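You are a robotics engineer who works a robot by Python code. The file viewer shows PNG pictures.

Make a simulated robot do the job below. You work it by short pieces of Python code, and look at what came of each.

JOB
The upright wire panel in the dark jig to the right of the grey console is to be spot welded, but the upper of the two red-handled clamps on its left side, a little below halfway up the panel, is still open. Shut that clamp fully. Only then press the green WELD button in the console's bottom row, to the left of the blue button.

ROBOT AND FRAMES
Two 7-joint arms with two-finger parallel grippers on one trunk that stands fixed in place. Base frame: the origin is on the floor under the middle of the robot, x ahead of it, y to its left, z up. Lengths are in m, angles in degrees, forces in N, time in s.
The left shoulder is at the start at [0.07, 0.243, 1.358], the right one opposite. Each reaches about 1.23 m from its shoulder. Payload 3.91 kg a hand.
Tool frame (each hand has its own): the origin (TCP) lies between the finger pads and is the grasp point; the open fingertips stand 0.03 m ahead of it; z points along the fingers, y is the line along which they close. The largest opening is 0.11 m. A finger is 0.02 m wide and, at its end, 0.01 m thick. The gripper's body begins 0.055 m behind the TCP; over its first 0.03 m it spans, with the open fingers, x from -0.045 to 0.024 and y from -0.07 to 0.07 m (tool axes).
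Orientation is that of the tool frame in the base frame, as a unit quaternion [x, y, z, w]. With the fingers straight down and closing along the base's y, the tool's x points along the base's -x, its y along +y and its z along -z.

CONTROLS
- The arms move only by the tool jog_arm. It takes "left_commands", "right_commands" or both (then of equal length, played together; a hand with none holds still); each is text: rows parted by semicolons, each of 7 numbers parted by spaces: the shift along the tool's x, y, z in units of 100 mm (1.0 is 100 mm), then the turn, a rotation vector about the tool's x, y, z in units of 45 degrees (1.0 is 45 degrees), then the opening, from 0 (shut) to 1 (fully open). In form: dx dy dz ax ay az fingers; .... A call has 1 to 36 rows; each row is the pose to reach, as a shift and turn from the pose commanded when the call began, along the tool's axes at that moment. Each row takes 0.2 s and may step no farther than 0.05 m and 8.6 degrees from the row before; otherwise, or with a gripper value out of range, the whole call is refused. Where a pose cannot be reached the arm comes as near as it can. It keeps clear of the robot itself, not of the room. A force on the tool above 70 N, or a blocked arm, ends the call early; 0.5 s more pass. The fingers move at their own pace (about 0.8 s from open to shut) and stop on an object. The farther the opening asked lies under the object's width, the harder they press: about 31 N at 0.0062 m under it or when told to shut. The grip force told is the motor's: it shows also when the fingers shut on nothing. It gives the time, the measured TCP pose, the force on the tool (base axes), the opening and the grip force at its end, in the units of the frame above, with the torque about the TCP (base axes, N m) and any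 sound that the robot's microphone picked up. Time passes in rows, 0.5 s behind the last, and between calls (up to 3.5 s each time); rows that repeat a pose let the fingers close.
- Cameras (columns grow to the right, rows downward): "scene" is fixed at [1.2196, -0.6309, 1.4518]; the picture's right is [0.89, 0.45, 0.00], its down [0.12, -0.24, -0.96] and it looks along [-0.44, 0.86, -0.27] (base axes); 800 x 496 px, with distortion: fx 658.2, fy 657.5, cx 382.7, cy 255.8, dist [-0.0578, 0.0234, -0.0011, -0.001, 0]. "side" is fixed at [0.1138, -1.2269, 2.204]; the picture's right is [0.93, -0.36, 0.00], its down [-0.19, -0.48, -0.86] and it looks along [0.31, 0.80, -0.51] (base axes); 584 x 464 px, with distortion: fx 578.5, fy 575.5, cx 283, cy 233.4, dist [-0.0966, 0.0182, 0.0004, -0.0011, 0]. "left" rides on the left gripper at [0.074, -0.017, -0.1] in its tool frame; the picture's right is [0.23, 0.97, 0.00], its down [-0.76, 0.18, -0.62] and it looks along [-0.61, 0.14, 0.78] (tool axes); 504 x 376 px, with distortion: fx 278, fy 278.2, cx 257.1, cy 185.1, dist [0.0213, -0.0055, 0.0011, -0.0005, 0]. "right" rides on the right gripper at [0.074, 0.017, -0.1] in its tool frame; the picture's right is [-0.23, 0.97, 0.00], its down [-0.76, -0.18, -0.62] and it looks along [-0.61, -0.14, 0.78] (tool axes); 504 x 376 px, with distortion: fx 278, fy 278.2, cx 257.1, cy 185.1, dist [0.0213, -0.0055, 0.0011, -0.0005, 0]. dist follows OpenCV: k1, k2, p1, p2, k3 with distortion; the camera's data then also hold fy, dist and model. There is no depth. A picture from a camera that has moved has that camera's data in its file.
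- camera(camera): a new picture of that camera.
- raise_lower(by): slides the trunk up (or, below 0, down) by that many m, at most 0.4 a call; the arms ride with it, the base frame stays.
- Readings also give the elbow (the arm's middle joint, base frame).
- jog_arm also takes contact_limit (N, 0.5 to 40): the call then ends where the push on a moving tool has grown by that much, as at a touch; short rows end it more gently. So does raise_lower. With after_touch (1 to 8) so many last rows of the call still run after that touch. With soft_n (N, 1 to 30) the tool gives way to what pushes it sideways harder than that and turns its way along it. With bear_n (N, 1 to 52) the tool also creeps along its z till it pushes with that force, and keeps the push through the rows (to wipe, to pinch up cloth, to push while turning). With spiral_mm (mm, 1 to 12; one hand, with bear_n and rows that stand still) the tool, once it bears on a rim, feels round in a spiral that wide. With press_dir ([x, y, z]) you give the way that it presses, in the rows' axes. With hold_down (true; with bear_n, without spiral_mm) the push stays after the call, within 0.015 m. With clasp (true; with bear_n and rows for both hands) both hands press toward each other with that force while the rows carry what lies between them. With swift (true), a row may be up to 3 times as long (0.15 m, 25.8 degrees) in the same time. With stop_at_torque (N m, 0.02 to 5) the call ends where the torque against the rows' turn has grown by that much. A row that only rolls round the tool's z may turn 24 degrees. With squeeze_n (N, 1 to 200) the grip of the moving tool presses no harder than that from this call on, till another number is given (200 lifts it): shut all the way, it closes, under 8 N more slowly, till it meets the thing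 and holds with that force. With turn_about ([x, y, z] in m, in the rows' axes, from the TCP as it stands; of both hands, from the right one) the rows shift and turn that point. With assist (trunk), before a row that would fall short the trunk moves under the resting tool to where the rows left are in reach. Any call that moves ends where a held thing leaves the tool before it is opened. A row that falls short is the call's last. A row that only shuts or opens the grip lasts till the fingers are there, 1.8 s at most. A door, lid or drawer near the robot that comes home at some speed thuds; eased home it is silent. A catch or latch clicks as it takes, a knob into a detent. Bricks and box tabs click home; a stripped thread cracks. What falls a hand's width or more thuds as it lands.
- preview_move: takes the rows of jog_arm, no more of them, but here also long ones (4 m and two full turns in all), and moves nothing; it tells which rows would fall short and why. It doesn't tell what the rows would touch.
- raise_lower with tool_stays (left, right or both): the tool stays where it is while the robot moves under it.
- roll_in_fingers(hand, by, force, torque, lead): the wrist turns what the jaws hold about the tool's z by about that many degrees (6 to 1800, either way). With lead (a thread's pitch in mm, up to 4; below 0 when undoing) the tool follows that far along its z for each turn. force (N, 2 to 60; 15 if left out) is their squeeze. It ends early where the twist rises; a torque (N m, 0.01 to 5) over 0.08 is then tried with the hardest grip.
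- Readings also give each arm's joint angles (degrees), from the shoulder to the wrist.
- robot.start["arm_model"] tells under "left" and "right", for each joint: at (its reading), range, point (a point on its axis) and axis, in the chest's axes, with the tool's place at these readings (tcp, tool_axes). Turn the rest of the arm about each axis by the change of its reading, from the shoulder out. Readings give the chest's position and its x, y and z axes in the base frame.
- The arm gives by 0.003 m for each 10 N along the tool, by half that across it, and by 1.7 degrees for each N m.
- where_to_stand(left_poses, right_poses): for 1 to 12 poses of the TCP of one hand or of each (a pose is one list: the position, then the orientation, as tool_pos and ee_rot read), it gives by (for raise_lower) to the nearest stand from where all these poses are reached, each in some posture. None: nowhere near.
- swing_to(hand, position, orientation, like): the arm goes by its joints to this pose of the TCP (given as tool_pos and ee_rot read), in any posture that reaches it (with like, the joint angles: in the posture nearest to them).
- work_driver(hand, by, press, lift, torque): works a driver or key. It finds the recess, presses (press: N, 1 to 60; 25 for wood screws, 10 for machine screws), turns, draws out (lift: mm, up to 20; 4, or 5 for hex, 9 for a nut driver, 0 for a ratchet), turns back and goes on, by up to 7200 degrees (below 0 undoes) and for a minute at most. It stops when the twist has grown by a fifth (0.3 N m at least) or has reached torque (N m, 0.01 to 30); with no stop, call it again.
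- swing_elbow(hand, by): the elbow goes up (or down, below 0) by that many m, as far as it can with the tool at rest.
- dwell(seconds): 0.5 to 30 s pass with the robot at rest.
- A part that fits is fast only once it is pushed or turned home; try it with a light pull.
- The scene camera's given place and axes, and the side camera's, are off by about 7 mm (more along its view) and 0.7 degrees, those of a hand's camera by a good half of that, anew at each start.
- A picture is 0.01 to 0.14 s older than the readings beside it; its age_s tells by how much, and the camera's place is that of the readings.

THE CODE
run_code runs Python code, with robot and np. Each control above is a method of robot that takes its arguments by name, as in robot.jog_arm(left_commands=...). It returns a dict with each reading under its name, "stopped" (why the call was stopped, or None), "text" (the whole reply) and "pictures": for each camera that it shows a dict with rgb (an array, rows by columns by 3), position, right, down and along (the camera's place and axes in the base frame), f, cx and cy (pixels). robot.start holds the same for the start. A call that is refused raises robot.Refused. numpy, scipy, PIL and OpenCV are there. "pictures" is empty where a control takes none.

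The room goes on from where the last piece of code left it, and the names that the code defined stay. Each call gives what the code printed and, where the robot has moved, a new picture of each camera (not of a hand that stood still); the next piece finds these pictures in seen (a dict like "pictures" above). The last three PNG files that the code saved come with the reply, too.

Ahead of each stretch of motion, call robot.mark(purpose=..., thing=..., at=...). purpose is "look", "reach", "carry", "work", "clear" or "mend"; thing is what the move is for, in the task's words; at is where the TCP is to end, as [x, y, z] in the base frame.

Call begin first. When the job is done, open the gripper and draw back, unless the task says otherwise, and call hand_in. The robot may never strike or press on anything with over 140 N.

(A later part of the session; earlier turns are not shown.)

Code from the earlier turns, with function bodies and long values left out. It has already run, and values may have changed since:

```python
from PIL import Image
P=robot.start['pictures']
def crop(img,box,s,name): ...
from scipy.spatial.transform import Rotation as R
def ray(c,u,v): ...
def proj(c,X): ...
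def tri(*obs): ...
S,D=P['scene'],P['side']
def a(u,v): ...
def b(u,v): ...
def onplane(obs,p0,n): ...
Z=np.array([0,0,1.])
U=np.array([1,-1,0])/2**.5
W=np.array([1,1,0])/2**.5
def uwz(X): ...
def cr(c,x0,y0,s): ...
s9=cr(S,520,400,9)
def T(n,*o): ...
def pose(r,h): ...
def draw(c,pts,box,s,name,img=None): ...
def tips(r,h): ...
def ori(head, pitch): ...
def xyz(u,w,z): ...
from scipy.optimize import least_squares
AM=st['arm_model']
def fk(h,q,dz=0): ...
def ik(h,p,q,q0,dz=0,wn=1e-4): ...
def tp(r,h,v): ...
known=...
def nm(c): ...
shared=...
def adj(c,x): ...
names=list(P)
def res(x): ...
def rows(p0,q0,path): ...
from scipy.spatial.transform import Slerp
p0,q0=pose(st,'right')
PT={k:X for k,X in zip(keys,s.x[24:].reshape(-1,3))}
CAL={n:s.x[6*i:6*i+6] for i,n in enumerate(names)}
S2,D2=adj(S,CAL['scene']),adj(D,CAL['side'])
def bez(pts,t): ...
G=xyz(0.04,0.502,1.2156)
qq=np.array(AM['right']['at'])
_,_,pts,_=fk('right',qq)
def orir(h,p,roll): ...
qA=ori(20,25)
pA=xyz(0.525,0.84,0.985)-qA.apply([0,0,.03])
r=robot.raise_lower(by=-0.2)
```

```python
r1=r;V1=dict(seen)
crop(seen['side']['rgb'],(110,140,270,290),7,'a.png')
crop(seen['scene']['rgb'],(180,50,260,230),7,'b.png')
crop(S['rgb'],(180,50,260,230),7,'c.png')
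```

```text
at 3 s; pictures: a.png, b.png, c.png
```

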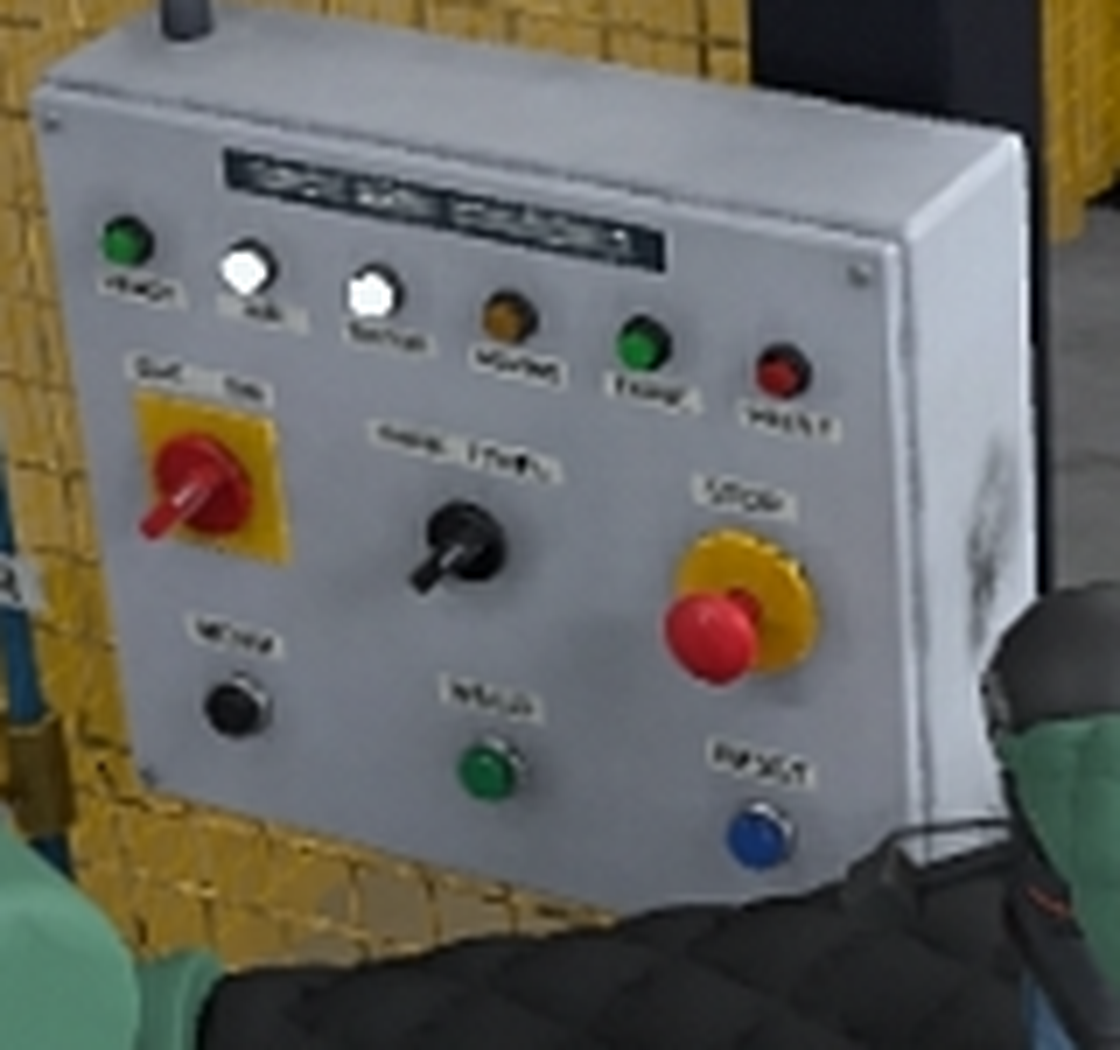

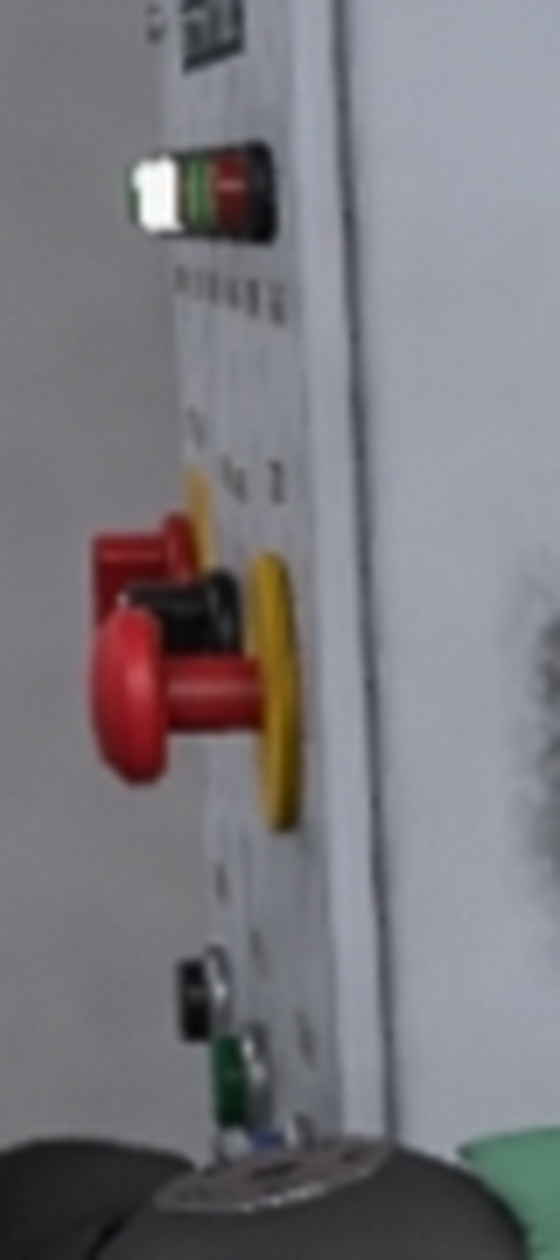

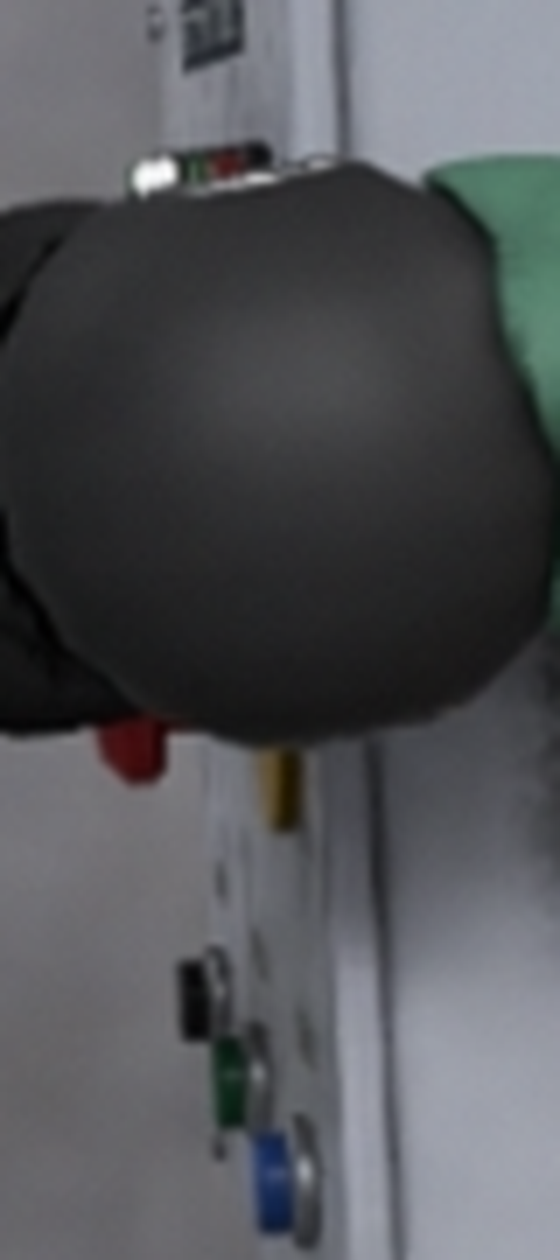

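```python
sa=cr(S2,180,50,7);da=cr(D2,110,140,7)
ES=T('estop tip',sa(100,695),da(706,644))
GB=T('green',sa(222,1082),da(486,772))
BB=T('blue',sa(262,1185),da(756,838))
KB=T('black',sa(186,1000),da(232,710))
SW=T('selector tip',sa(125,615),da(420,575))
_,_,pts,axs=fk('left',r1['left_joint angles'],-0.2)
for n,X in(('estop',ES),('blue',BB),('corner',PT['cbr'])):
    ax=axs[2][:2]/np.linalg.norm(axs[2][:2]);d=(X-pts[2])[:2];print(n,'to upper arm axis',abs(d[0]*ax[1]-d[1]*ax[0]).round(3))
# upper-arm radius from the side picture
im=draw(D2,[pts[2]-axs[2]*t+[0,0,k] for t in np.arange(0,.4,.05) for k in(0,)]+[pts[2]-axs[2]*t+k*np.cross(axs[2],(pts[2]-D2['position'])/np.linalg.norm(pts[2]-D2['position'])) for t in np.arange(0,.4,.05) for k in(-.055,.055)],(110,240,300,340),6,'a.png',img=seen['side']['rgb'])
p0,q0=pose(r1,'right')
sl=Slerp([0,1],R.concatenate([q0,qA]))
N=17
def ease(t): return t*t*(3-2*t)*0.6+0.4*t
pathA=[]
for i,t in enumerate(np.linspace(0,1,N+1)[1:]):
    e=ease(t);pathA.append((bez([p0,[0.72,-0.11,p0[2]-.04],[0.84,0.10,pA[2]+.06],pA],e),sl(e),max(0,1-t*1.5)))
pp=np.array([p0]+[x[0] for x in pathA]);print(np.linalg.norm(np.diff(pp,axis=0),axis=1).round(3))
print(uwz(pp))
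print(robot.preview_move(right_commands=rows(p0,q0,pathA))['text'])
```

```text
estop tip [0.4558 0.2105 1.3355] uwz [0.1735 0.4711 1.3355] [0.0003, 0.0003]
green [0.3786 0.333  1.2155] uwz [0.0322 0.5032 1.2155] [0.0009, 0.0009]
blue [0.4773 0.2339 1.216 ] uwz [0.1721 0.5029 1.216 ] [0.0016, 0.0016]
black [0.28   0.4308 1.2151] uwz [-0.1066  0.5026  1.2151] [0.0006, 0.0006]
selector tip [0.3592 0.3225 1.3363] uwz [0.026  0.482  1.3363] [0.0057, 0.0057]
estop to upper arm axis 0.088
blue to upper arm axis 0.117
corner to upper arm axis 0.101
[0.017 0.023 0.027 0.031 0.034 0.038 0.041 0.044 0.046 0.046 0.045 0.042
 0.038 0.033 0.027 0.021 0.015]
[[0.411  0.3535 1.2426]
 [0.426  0.3608 1.2388]
 [0.4446 0.372  1.2327]
 [0.4645 0.3878 1.224 ]
 [0.4839 0.4085 1.2123]
 [0.501  0.4343 1.1976]
 [0.5147 0.4648 1.1801]
 [0.5245 0.4995 1.1603]
 [0.5303 0.5374 1.1388]
 [0.5326 0.5772 1.1164]
 [0.532  0.6176 1.0942]
 [0.5295 0.6571 1.0731]
 [0.5259 0.6944 1.0537]
 [0.5222 0.7283 1.0368]
 [0.5188 0.7579 1.0226]
 [0.5162 0.7826 1.0115]
 [0.5145 0.8018 1.0032]
 [0.5135 0.8154 0.9977]]
every row is in reach
at 3 s; pictures: scene, side, a.png
```

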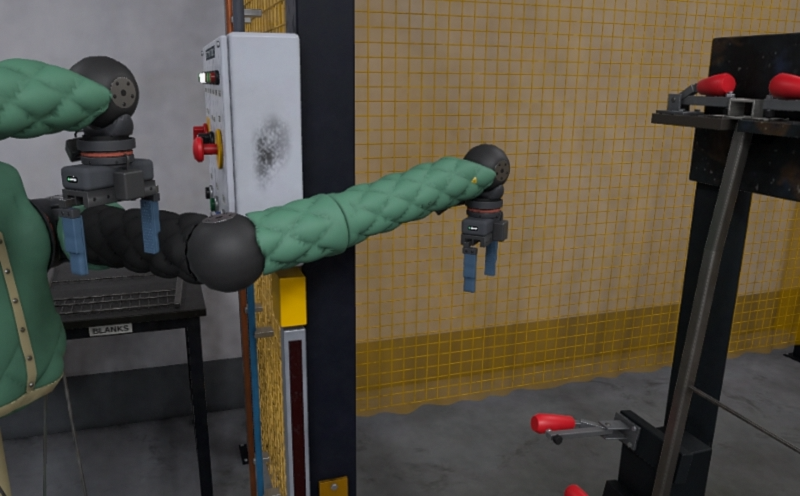

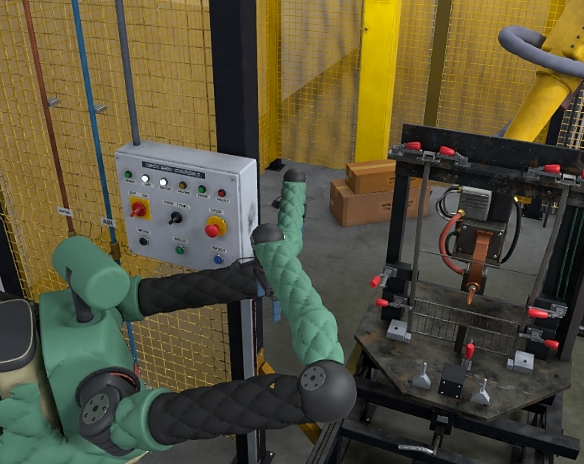

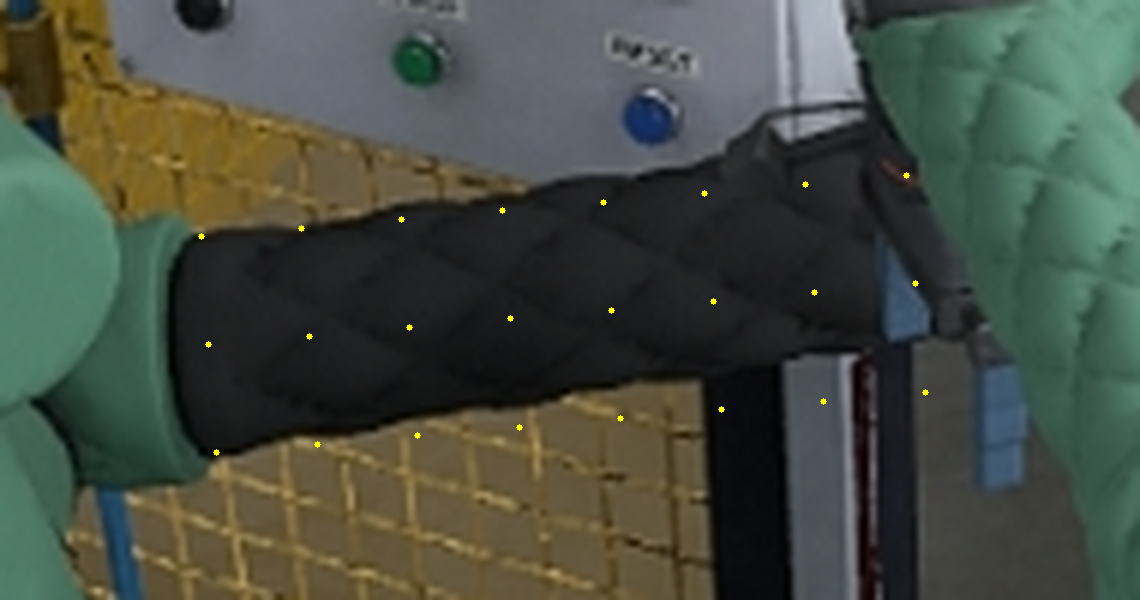

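```python
r2=robot.jog_arm(right_commands=rows(p0,q0,pathA))
print(r2['text'])
```

```text
t: 7.6
left_tool_pos: [0.8578, 0.5285, 1.1027]
left_ee_rot: [-0.001, 1.0, 0.0, 0.0]
left_wrist_force: [-0.4, 0.4, 0.5]
left_wrist_torque: [0.0, -0.03, -0.02]
left_width: 0.1097
left_gripper_force: 0.2
left_joint angles: [95.0, -18.6, 81.3, 81.6, 87.3, 100.6, 116.3]
left_elbow: [0.591, 0.1053, 1.2078]
right_tool_pos: [0.9395, 0.2147, 0.9999]
right_ee_rot: [-0.146, 0.83, 0.093, 0.53]
right_wrist_force: [-0.5, 0.7, -0.9]
right_wrist_torque: [0.01, 0.03, 0.01]
right_width: 0.0
right_gripper_force: 24.0
right_joint angles: [94.9, 10.9, -103.6, 87.7, -153.6, 54.0, -92.2]
right_elbow: [0.6084, -0.3137, 1.1961]
right joints allow a turn about the tool's z of: [290.0, -130.0]
trunk travel left (down, up): [-0.603, 0.337]
chest position: [0.0141, 0.0011, 1.1562]
chest axes: [[0.9999, 0.0001, -0.012], [-0.0001, 1.0, -0.0011], [0.012, 0.0011, 0.9999]]
at 8 s; pictures: scene, right, side
```

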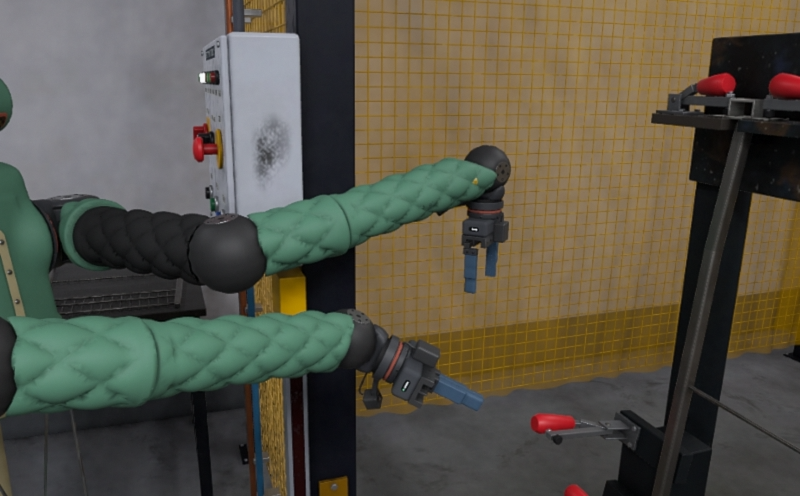

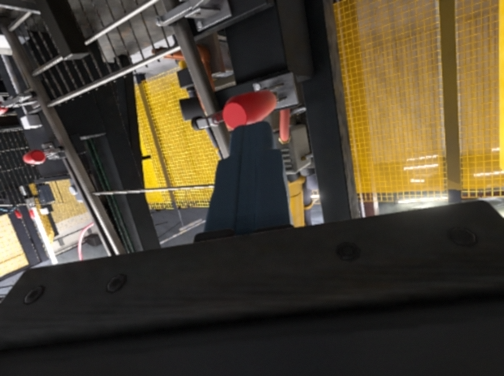

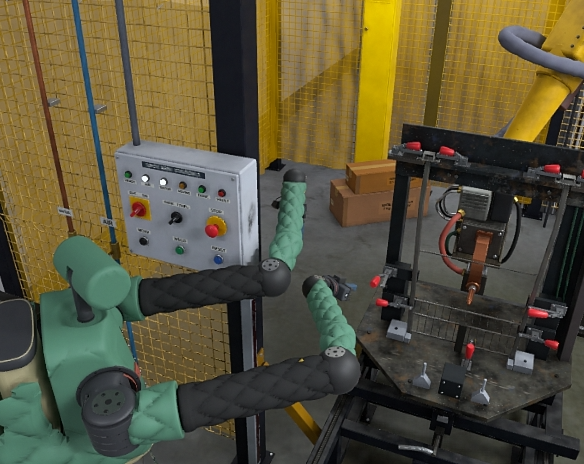

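```python
V2=dict(seen)
def handcal(c,c0=P['right'],x=None):
    x=CAL['right'] if x is None else x
    B0=np.array([c0['right'],c0['down'],c0['along']]).T;B=np.array([c['right'],c['down'],c['along']]).T
    M=B@np.linalg.inv(B0)
    return adj(c,np.r_[M@x[:3],M@x[3:]])
H=handcal(seen['right'])
tipc=lambda r:[tp(r,'right',[x,y,.03]) for x in(-.01,.01) for y in(-.01,.01)]
pts_=[PT[k] for k in('hend','hbase','pivot','nut','pad')]+tipc(r2)
draw(H,pts_,(170,50,320,160),8,'a.png')
draw(S2,pts_,(440,370,660,470),6,'b.png',img=seen['scene']['rgb'])
draw(D2,pts_,(320,255,430,325),10,'c.png',img=seen['side']['rgb'])
```

```text
at 8 s; pictures: a.png, b.png, c.png
```

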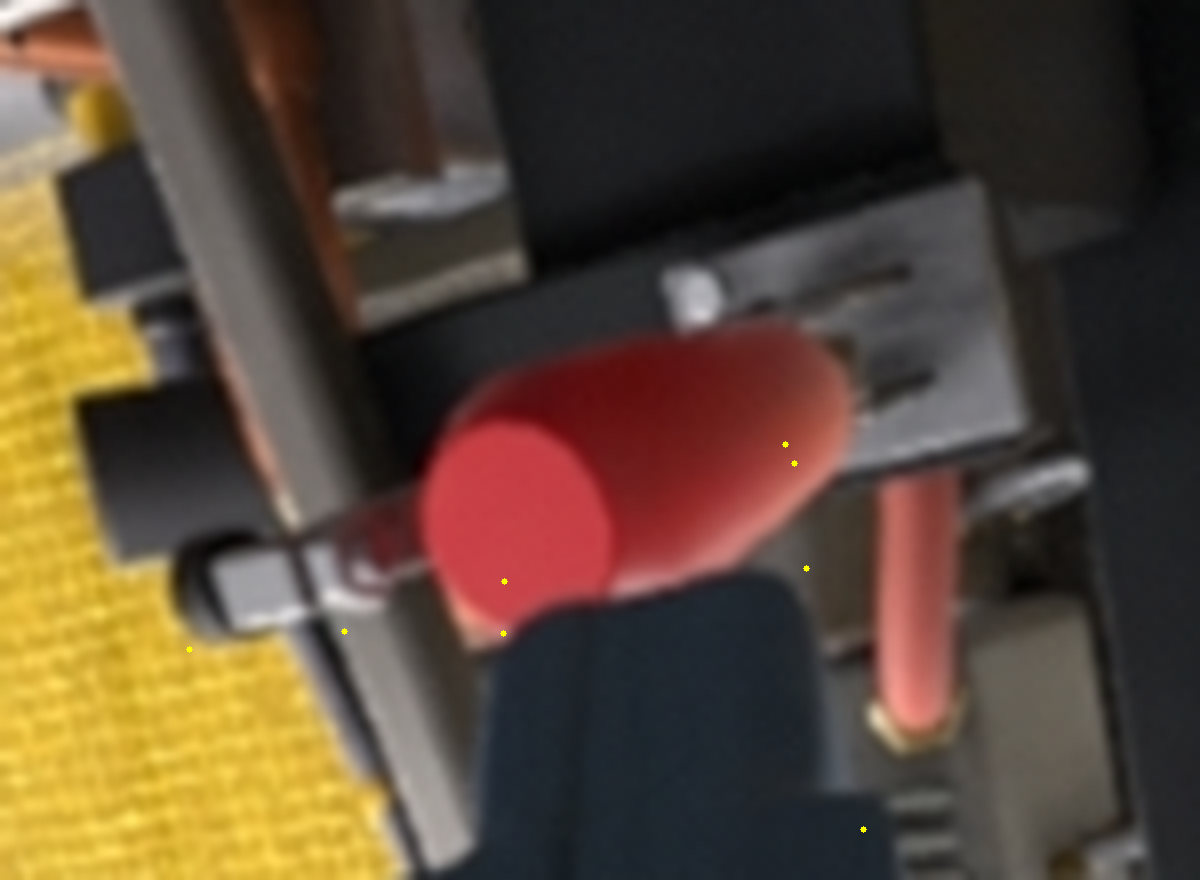

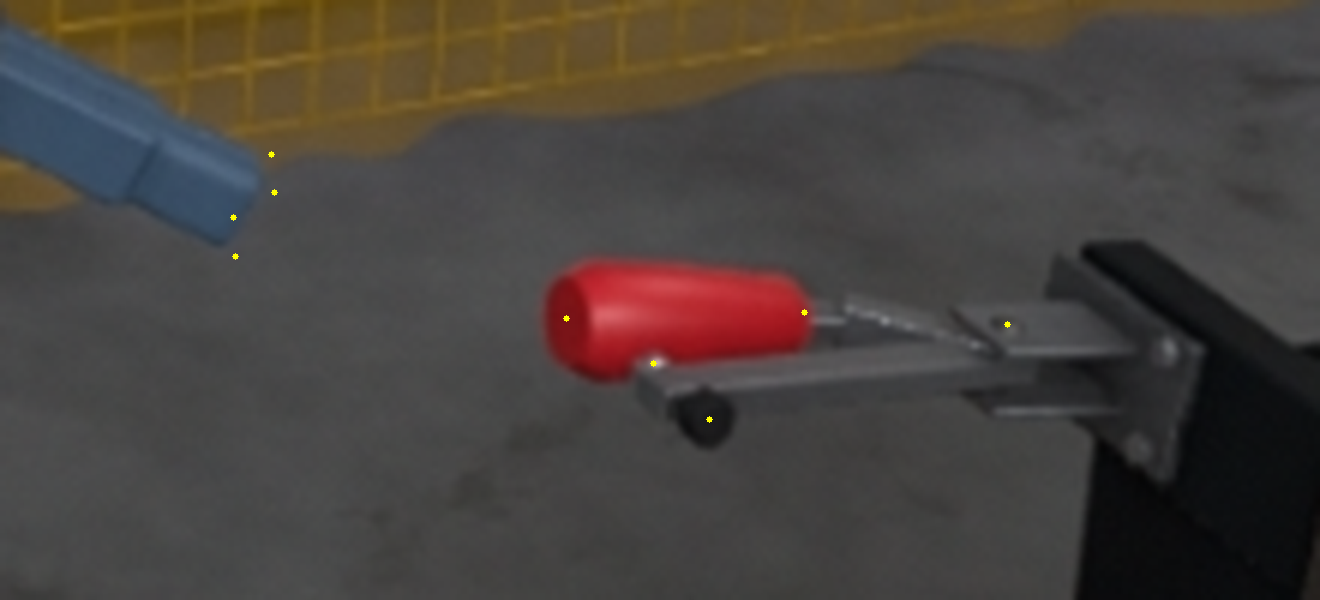

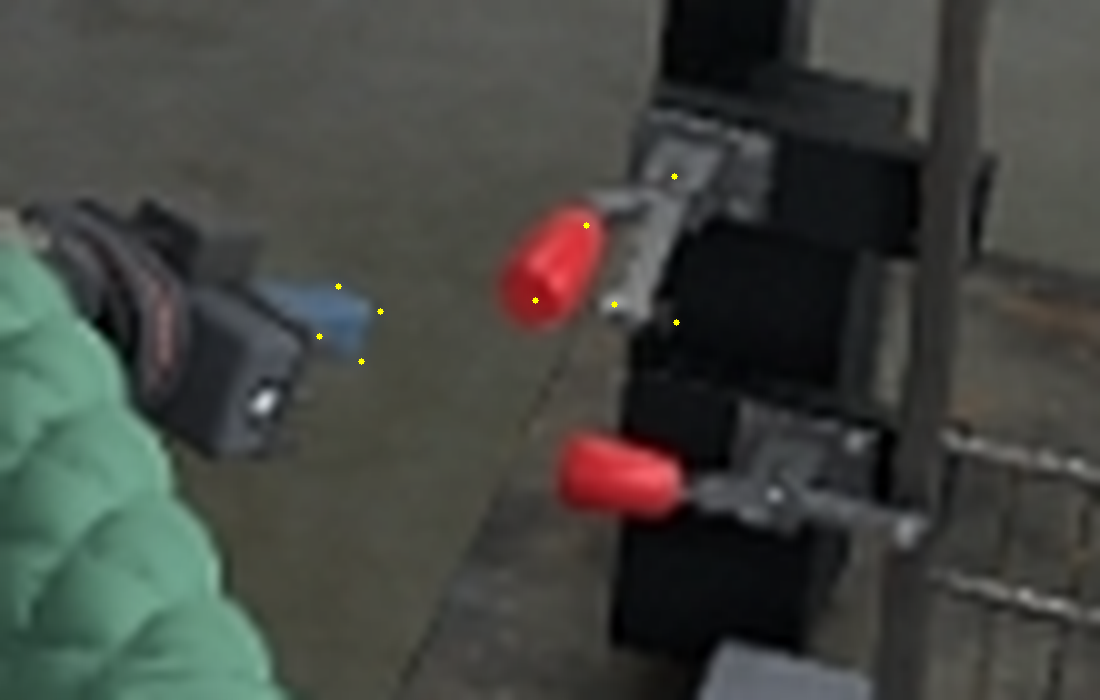

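```python
H0=V2['right'];h8=cr(H0,170,50,8);s6=cr(S,440,370,6);d10b=cr(D,320,255,10)
shared['hend'].append(h8(517,522));shared['nut'].append(h8(358,570));shared['pad'].append(h8(212,585))
shared['bolt_lo']=[s9(985,405),h8(695,297)]
shared['plate_lo_r']=[s9(1032,462),h8(668,272)]
shared['plate_hi_l']=[s9(868,108),h8(1028,418)]
shared['green']=[(S,)+sa(222,1082)[1:],(D,)+da(486,772)[1:]]
known2=known+[('scene',s6(245,207)[1:],tp(r2,'right',[0,0,.03])),('side',d10b(345,325)[1:],tp(r2,'right',[0,0,.03])),
   ('scene',(470,291.5),tp(r2,'left',[0,-.065,.03]))]
keys=list(shared)
def res2(x):
    C={n:adj(P[n],x[6*i:6*i+6]) for i,n in enumerate(names)};X=x[24:].reshape(-1,3);r=[]
    Hc=handcal(H0,x=x[6:12])
    for i,n in enumerate(names):
        s=1 if n in('scene','side') else .55
        r+=list(x[6*i:6*i+3]/(.006*s))+list(x[6*i+3:6*i+6]/(.009*s))
    for n,px,Xk in known2: r+=list((proj(C[n],Xk)[0]-px)/0.8)
    for k,Xk in zip(keys,X):
        for c,u,v in shared[k]:
            r+=list((proj(Hc,Xk)[0]-[u,v])/1.5) if c is H0 else list((proj(C[nm(c)],Xk)[0]-[u,v])/0.9)
    return np.array(r)
X0=np.array([tri(*shared[k])[0] for k in keys])
s=least_squares(res2,np.r_[np.zeros(24),X0.ravel()],loss='soft_l1',x_scale=.01)
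print(s.x[:24].reshape(4,6).round(4),names,np.abs(s.fun[24:]).max().round(2))
PT={k:X for k,X in zip(keys,s.x[24:].reshape(-1,3))}
for k in keys: print(k,PT[k].round(4),uwz(PT[k]))
CAL={n:s.x[6*i:6*i+6] for i,n in enumerate(names)}
S2,D2=adj(S,CAL['scene']),adj(D,CAL['side']);H=handcal(H0)
# panel lean from the left post
s_=lambda u,v:(S2,u,v);d_=lambda u,v:(D2,u,v)
ptop=T('post top',s_(741,133),d_(380+283/6,115+290/6))
for v in(200,300,400,480):
    row=S['rgb'][v].astype(int); 
    print(v,[ (u,tuple(row[u])) for u in range(640,750,4) if row[u,0]>45 and row[u,0]>row[u,2]+3 and row[u,0]<90][:8])
print('post@wire',uwz(onplane(s_(683,388),xyz(0.70,0,0),U)),'post top',uwz(onplane(s_(741,133),xyz(0.70,0,0),U)),'post low',uwz(onplane(s_(661,490),xyz(0.70,0,0),U)))
```

```text
[[ 0.0082  0.0055  0.0018  0.009  -0.0047 -0.0017]
 [ 0.0042 -0.0005  0.0019  0.0006  0.0008  0.006 ]
 [-0.0016  0.0016 -0.0026  0.003   0.0048 -0.0001]
 [ 0.0003  0.0027  0.0037 -0.0024 -0.0043 -0.0038]] ['scene', 'right', 'left', 'side'] 1.29
hend [1.0449 0.2294 0.9729] [0.5767 0.9011 0.9729]
hbase [1.0932 0.2746 0.9644] [0.5788 0.9672 0.9644]
pivot [1.1395 0.2896 0.9653] [0.601  1.0105 0.9653]
nut [1.0691 0.2152 0.974 ] [0.6038 0.9081 0.974 ]
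pad [1.0857 0.1998 0.9722] [0.6264 0.909  0.9722]
crb [0.6253 0.2749 1.1448] [0.2478 0.6366 1.1448]
cbr [0.542  0.1955 1.1479] [0.245  0.5215 1.1479]
ctr [0.5468 0.196  1.5123] [0.2481 0.5252 1.5123]
ctl [0.2394 0.49   1.5117] [-0.1772  0.5158  1.5117]
blue [0.4771 0.2328 1.2147] [0.1727 0.502  1.2147]
wire [1.2418 0.2442 1.0663] [0.7055 1.0508 1.0663]
blk1 [1.1246 0.2188 0.7325] [0.6405 0.95   0.7325]
blkhole [1.165  0.2192 0.7381] [0.6688 0.9788 0.7381]
bolt [1.0713 0.2692 0.7085] [0.5672 0.9479 0.7085]
tophandle [1.2364 0.3217 1.4519] [0.6467 1.1017 1.4519]
bolt_lo [1.1731 0.2873 0.9405] [0.6263 1.0327 0.9405]
plate_lo_r [1.1815 0.2854 0.934 ] [0.6336 1.0372 0.934 ]
plate_hi_l [1.1461 0.3271 0.9687] [0.5792 1.0417 0.9687]
green [0.378  0.3322 1.214 ] [0.0324 0.5022 1.214 ]
post top [1.2577 0.2969 1.3921] uwz [0.6794 1.0993 1.3921] [0.0, 0.0]
200 [(724, (np.int64(54), np.int64(52), np.int64(49))), (728, (np.int64(60), np.int64(58), np.int64(54)))]
300 [(696, (np.int64(47), np.int64(44), np.int64(40))), (700, (np.int64(46), np.int64(44), np.int64(41))), (704, (np.int64(75), np.int64(73), np.int64(70))), (708, (np.int64(52), np.int64(49), np.int64(44)))]
400 [(680, (np.int64(51), np.int64(47), np.int64(45))), (684, (np.int64(52), np.int64(48), np.int64(45))), (688, (np.int64(46), np.int64(43), np.int64(39)))]
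480 [(664, (np.int64(46), np.int64(44), np.int64(41)))]
post@wire [0.7    1.0435 1.0649] post top [0.7    1.0773 1.394 ] post low [0.7    1.0325 0.9122]
at 8 s; pictures: none, as the robot has not moved
```

```python
lean=np.radians(8)
E1=U;E2=-W*np.cos(lean)+Z*np.sin(lean);E3=W*np.sin(lean)+Z*np.cos(lean)
PV=xyz(0.601,1.009,0.957)
def head(th): return 20+(36-20)*np.clip((88-th)/80,0,1)
def arcpose(th,sc=0.092,extra=0):
    t=np.radians(th);e=np.cos(t)*E1+np.sin(t)*E2;m=-np.sin(t)*E1+np.cos(t)*E2
    q=ori(head(th),25)
    c=PV+sc*e+(0.023+0.0125-extra)*m
    return c-q.apply([0,-0.009,0.03]),q,0      # the tip's right-hand corner rides on the handle
print(ori(20,25).apply([0,-1,0])@U)
p0,q0=pose(r2,'right')
pc,qc,_=arcpose(88)
pathB=[]
for t in np.linspace(0,1,8)[1:]:
    t=t**1.15
    pathB.append((bez([p0,p0+0.035*W+0.006*U-0.007*Z,pc-0.028*U,pc],t),qA,0))
for th in(80,72,64,56,48,41,35,30,26,24): pathB.append(arcpose(th))
pathC=[arcpose(th) for th in(20,16,12,8,4,0)]+[arcpose(0,extra=e) for e in(.005,.01,.015,.02)]
for p,q,_ in pathB+pathC: print(uwz(p+q.apply([0,-.009,.03])))
print(robot.preview_move(right_commands=rows(p0,q0,pathB+pathC))['text'])
```

```text
0.9063077870366499
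[0.534  0.8485 0.9849]
[0.5362 0.8628 0.9819]
[0.539  0.8778 0.9786]
[0.543  0.8923 0.9755]
[0.5487 0.9047 0.9727]
[0.557  0.9134 0.9707]
[0.5687 0.9167 0.97  ]
[0.582  0.9132 0.9705]
[0.5957 0.9115 0.9707]
[0.6094 0.9117 0.9707]
[0.623  0.9138 0.9704]
[0.6362 0.9178 0.9698]
[0.6471 0.9227 0.9691]
[0.656  0.9279 0.9684]
[0.6629 0.933  0.9677]
[0.6681 0.9375 0.9671]
[0.6706 0.9398 0.9667]
[0.6753 0.9448 0.966 ]
[0.6797 0.9501 0.9653]
[0.6836 0.9557 0.9645]
[0.6872 0.9615 0.9637]
[0.6903 0.9676 0.9628]
[0.693  0.9738 0.9619]
[0.693  0.9788 0.9612]
[0.693  0.9837 0.9605]
[0.693  0.9887 0.9599]
[0.693  0.9937 0.9592]
every row is in reach
at 8 s; pictures: scene, side
```

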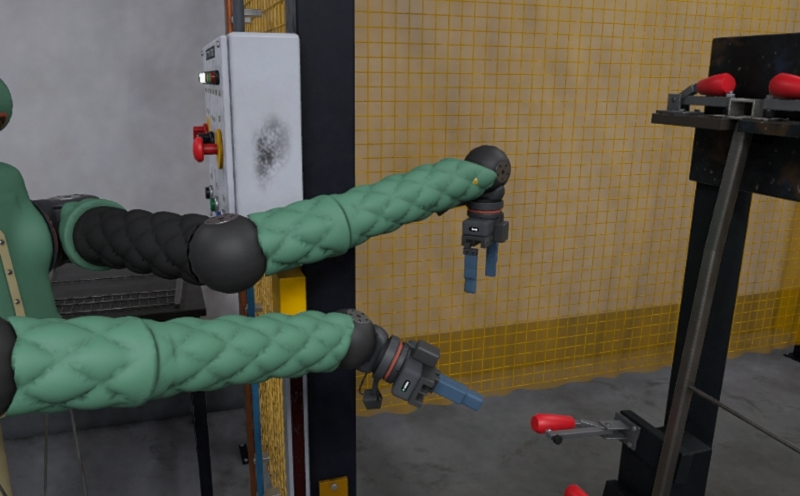

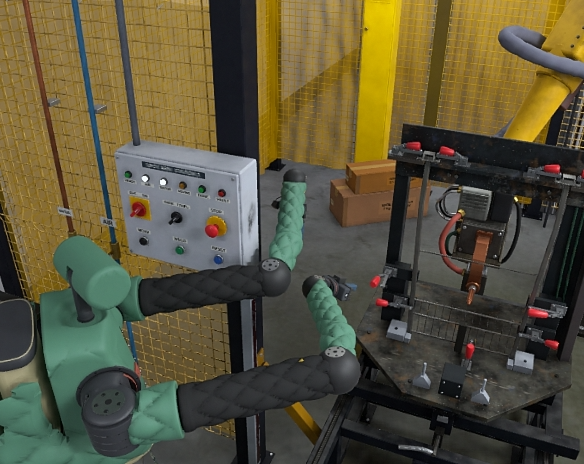

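```python
_ap=arcpose
def arcpose(th,sc=0.092,extra=0):
    p,q,g=_ap(th,sc,extra);return p+E3*0.003*np.clip(1-th/88,0,1),q,g
pathB=pathB[:7]+[arcpose(th) for th in(80,72,64,56,48,41,35,30,26,24)]
robot.mark(purpose="work",thing="swing the upper left clamp's red handle shut",at=[float(v) for v in arcpose(0)[0]])
r3=robot.jog_arm(right_commands=rows(p0,q0,pathB))
print(r3['text'])
```

```text
t: 11.4
left_tool_pos: [0.8581, 0.5289, 1.1027]
left_ee_rot: [-0.001, 1.0, 0.0, 0.0]
left_wrist_force: [-0.5, 0.3, 0.1]
left_wrist_torque: [0.01, 0.0, 0.0]
left_width: 0.1097
left_gripper_force: 0.1
left_joint angles: [95.1, -18.5, 81.2, 81.6, 87.2, 100.7, 116.3]
left_elbow: [0.5919, 0.1037, 1.2086]
right_tool_pos: [1.1112, 0.1827, 0.9839]
right_ee_rot: [-0.237, 0.81, 0.151, 0.515]
right_wrist_force: [-0.9, -0.4, -0.3]
right_wrist_torque: [0.0, 0.04, 0.02]
right_width: 0.0
right_gripper_force: 24.2
right_joint angles: [95.9, 5.1, -112.5, 57.9, -129.9, 18.4, -117.6]
right_elbow: [0.6096, -0.2557, 1.1942]
right joints allow a turn about the tool's z of: [360.0, -120.0]
trunk travel left (down, up): [-0.603, 0.337]
chest position: [0.014, 0.0014, 1.1546]
chest axes: [[0.9999, 0.0, -0.0126], [0.0, 1.0, -0.0012], [0.0126, 0.0012, 0.9999]]
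at 11 s; pictures: scene, right, side
```

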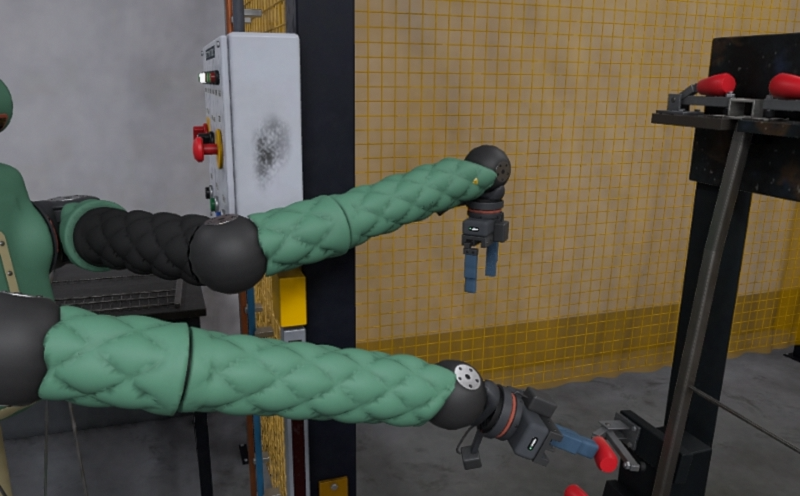

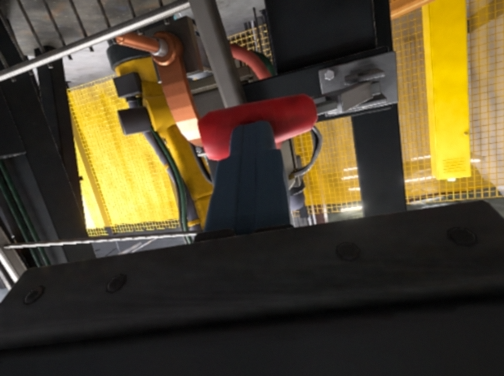

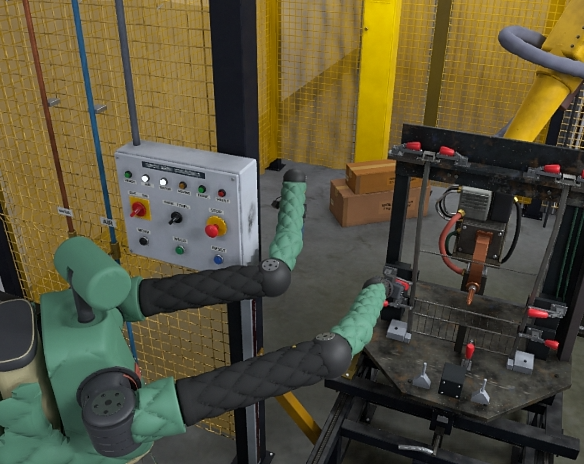

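```python
V3=dict(seen)
def model(th):
    t=np.radians(th);e=np.cos(t)*E1+np.sin(t)*E2;m=-np.sin(t)*E1+np.cos(t)*E2
    return [PV+0.108*e+.022*m,PV+0.043*e+.022*m,PV+0.101*e-.001*m,PV+0.101*e-.026*m,PV]
draw(handcal(seen['right']),model(24)+tipc(r3),(170,40,410,190),5,'a.png')
draw(S2,model(24)+tipc(r3),(550,400,700,496),8,'b.png',img=seen['scene']['rgb'])
draw(D2,model(24)+tipc(r3),(360,255,440,325),12,'c.png',img=seen['side']['rgb'])
```

```text
at 11 s; pictures: a.png, b.png, c.png
```

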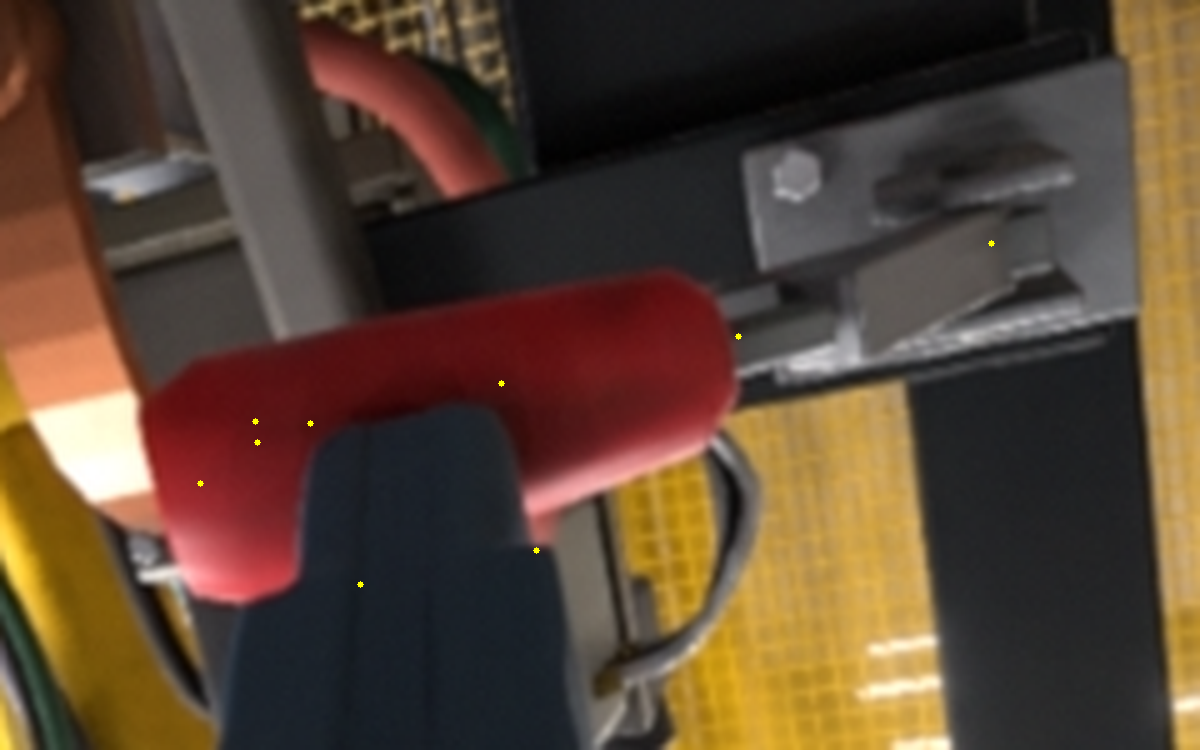

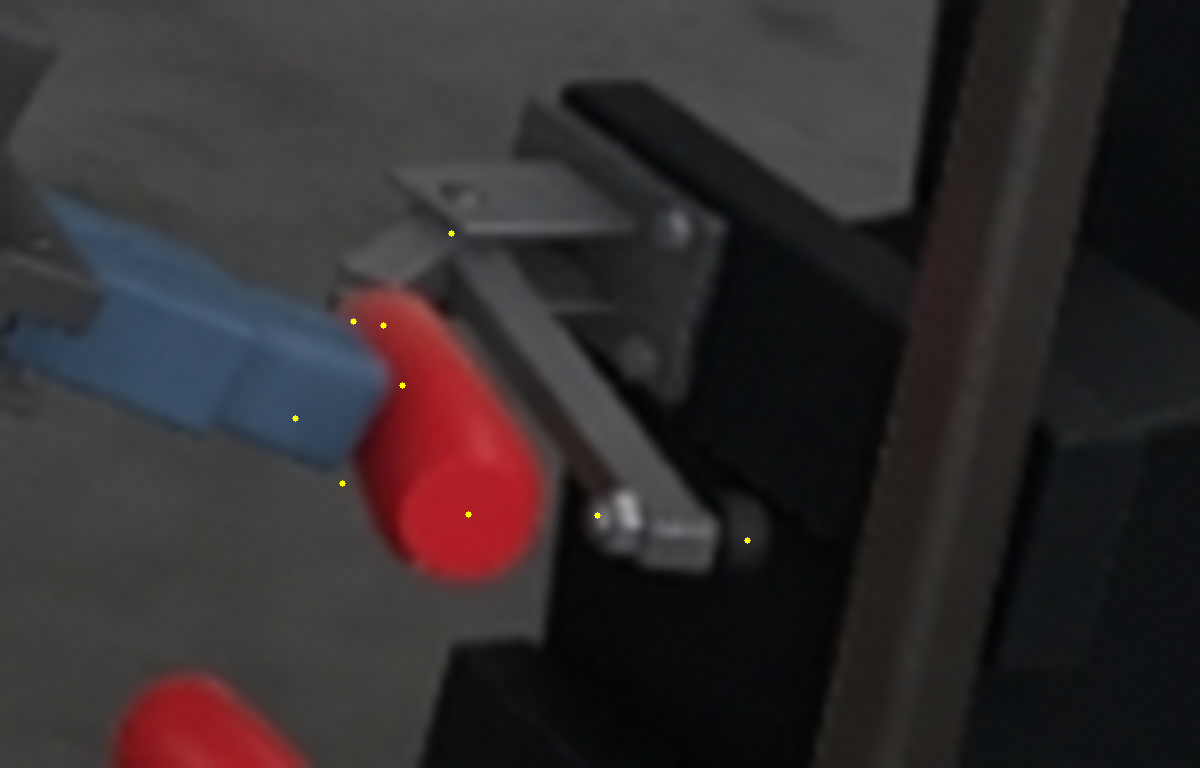

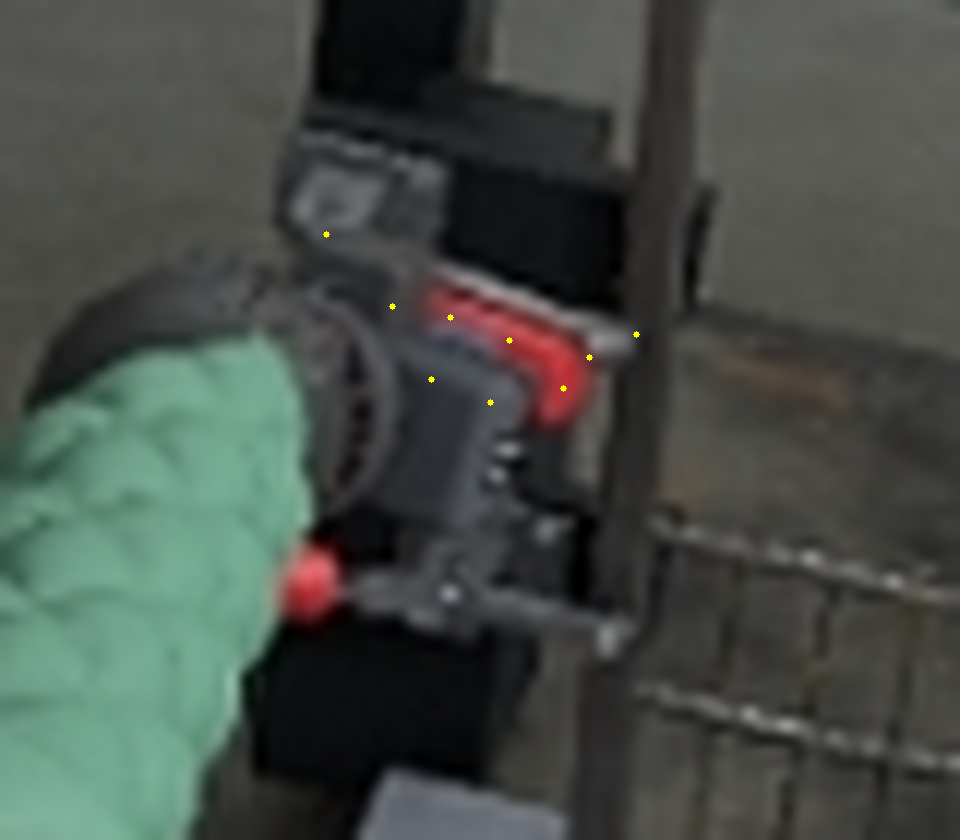

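```python
p0,q0=pose(r3,'right')
pathC=[arcpose(th) for th in(21,18,15,12,9.5,7,4.5,2,0)]+[arcpose(0,extra=e) for e in(.003,.006,.009,.012)]
r4=robot.jog_arm(right_commands=rows(p0,q0,pathC),contact_limit=35)
print(r4['text'])
print(uwz(tp(r4,'right',[0,-.009,.03])))
```

```text
t: 14.0
left_tool_pos: [0.8563, 0.531, 1.1028]
left_ee_rot: [-0.001, 1.0, 0.0, 0.0]
left_wrist_force: [-0.6, 0.3, 0.1]
left_wrist_torque: [-0.02, -0.03, 0.01]
left_width: 0.1097
left_gripper_force: 0.0
left_joint angles: [94.9, -18.7, 81.3, 81.8, 87.4, 100.4, 116.3]
left_elbow: [0.591, 0.1069, 1.2089]
right_tool_pos: [1.1381, 0.1879, 0.9821]
right_ee_rot: [-0.267, 0.803, 0.168, 0.506]
right_wrist_force: [0.2, -0.6, 0.0]
right_wrist_torque: [-0.03, -0.02, 0.01]
right_width: 0.0078
right_gripper_force: 0.1
right_joint angles: [104.1, -5.4, -141.4, 48.9, -125.9, -0.4, -95.1]
right_elbow: [0.5986, -0.166, 1.2625]
right joints allow a turn about the tool's z of: [270.0, -110.0]
trunk travel left (down, up): [-0.605, 0.335]
chest position: [0.0136, 0.0016, 1.1585]
chest axes: [[0.9999, 0.0006, -0.0116], [-0.0006, 1.0, -0.0017], [0.0116, 0.0017, 0.9999]]
heard: click
stops so far: 1, the hardest at 91 N
stopped in row 8 (right hand): the force on the tool passed its limit at 91 N (the readings are from after the stop); the commanded pose is now the measured one
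[0.6847 0.9631 0.9692]
at 14 s; hardest force stop 91 N; pictures: scene, right, side
```

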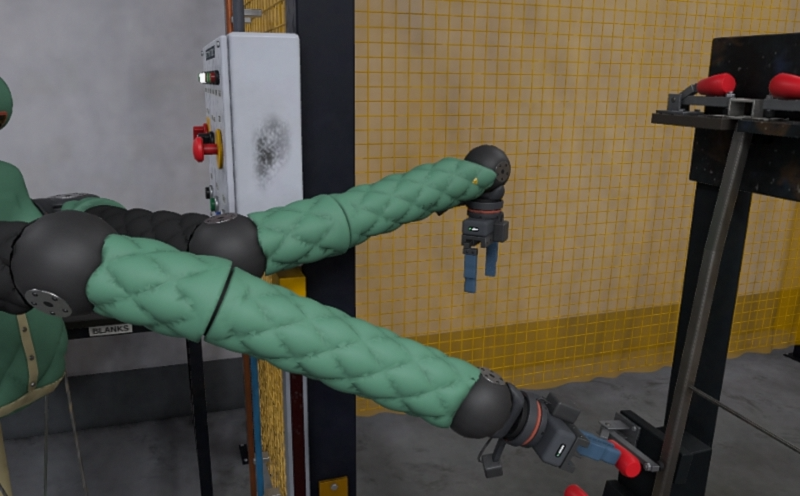

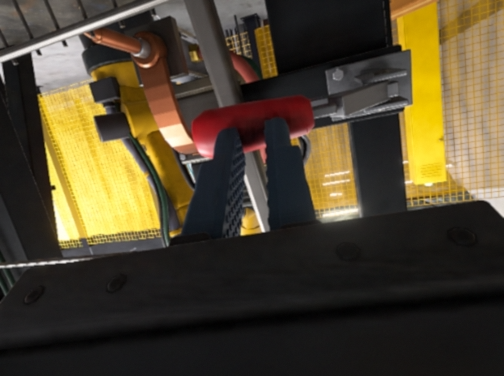

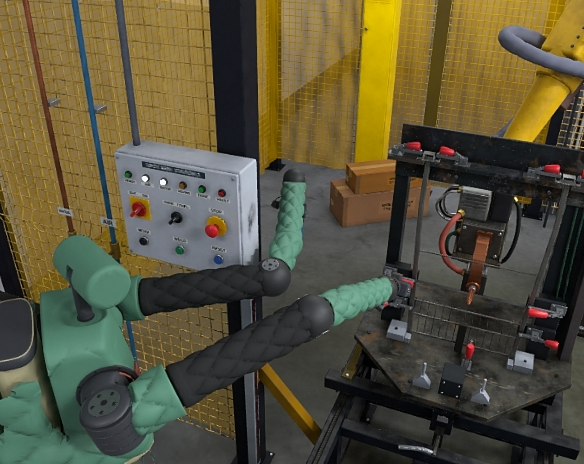

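```python
V4=dict(seen)
draw(handcal(seen['right']),model(0),(170,40,420,190),5,'a.png')
draw(S2,model(0),(570,400,700,496),9,'b.png',img=seen['scene']['rgb'])
i1=draw(D2,model(0),(380,260,430,310),12,'t.png',img=seen['side']['rgb'])
im=Image.fromarray(seen['side']['rgb']).crop((115,160,240,210)).resize((1500,600),Image.LANCZOS)
Image.fromarray(np.hstack([i1,np.array(im)])).save('c.png')
import os;os.remove('t.png')
for th in(12,8,4,0,-4): print(th,((proj(S2,model(th))[[0,2,3]]-[570,400]+.5)*9).round(0).tolist())
```

```text
12 [[507.0, 612.0], [629.0, 595.0], [783.0, 604.0]]
8 [[559.0, 620.0], [671.0, 596.0], [818.0, 599.0]]
4 [[610.0, 625.0], [712.0, 596.0], [851.0, 592.0]]
0 [[658.0, 629.0], [750.0, 594.0], [881.0, 584.0]]
-4 [[705.0, 630.0], [786.0, 590.0], [907.0, 574.0]]
at 14 s; pictures: a.png, b.png
```

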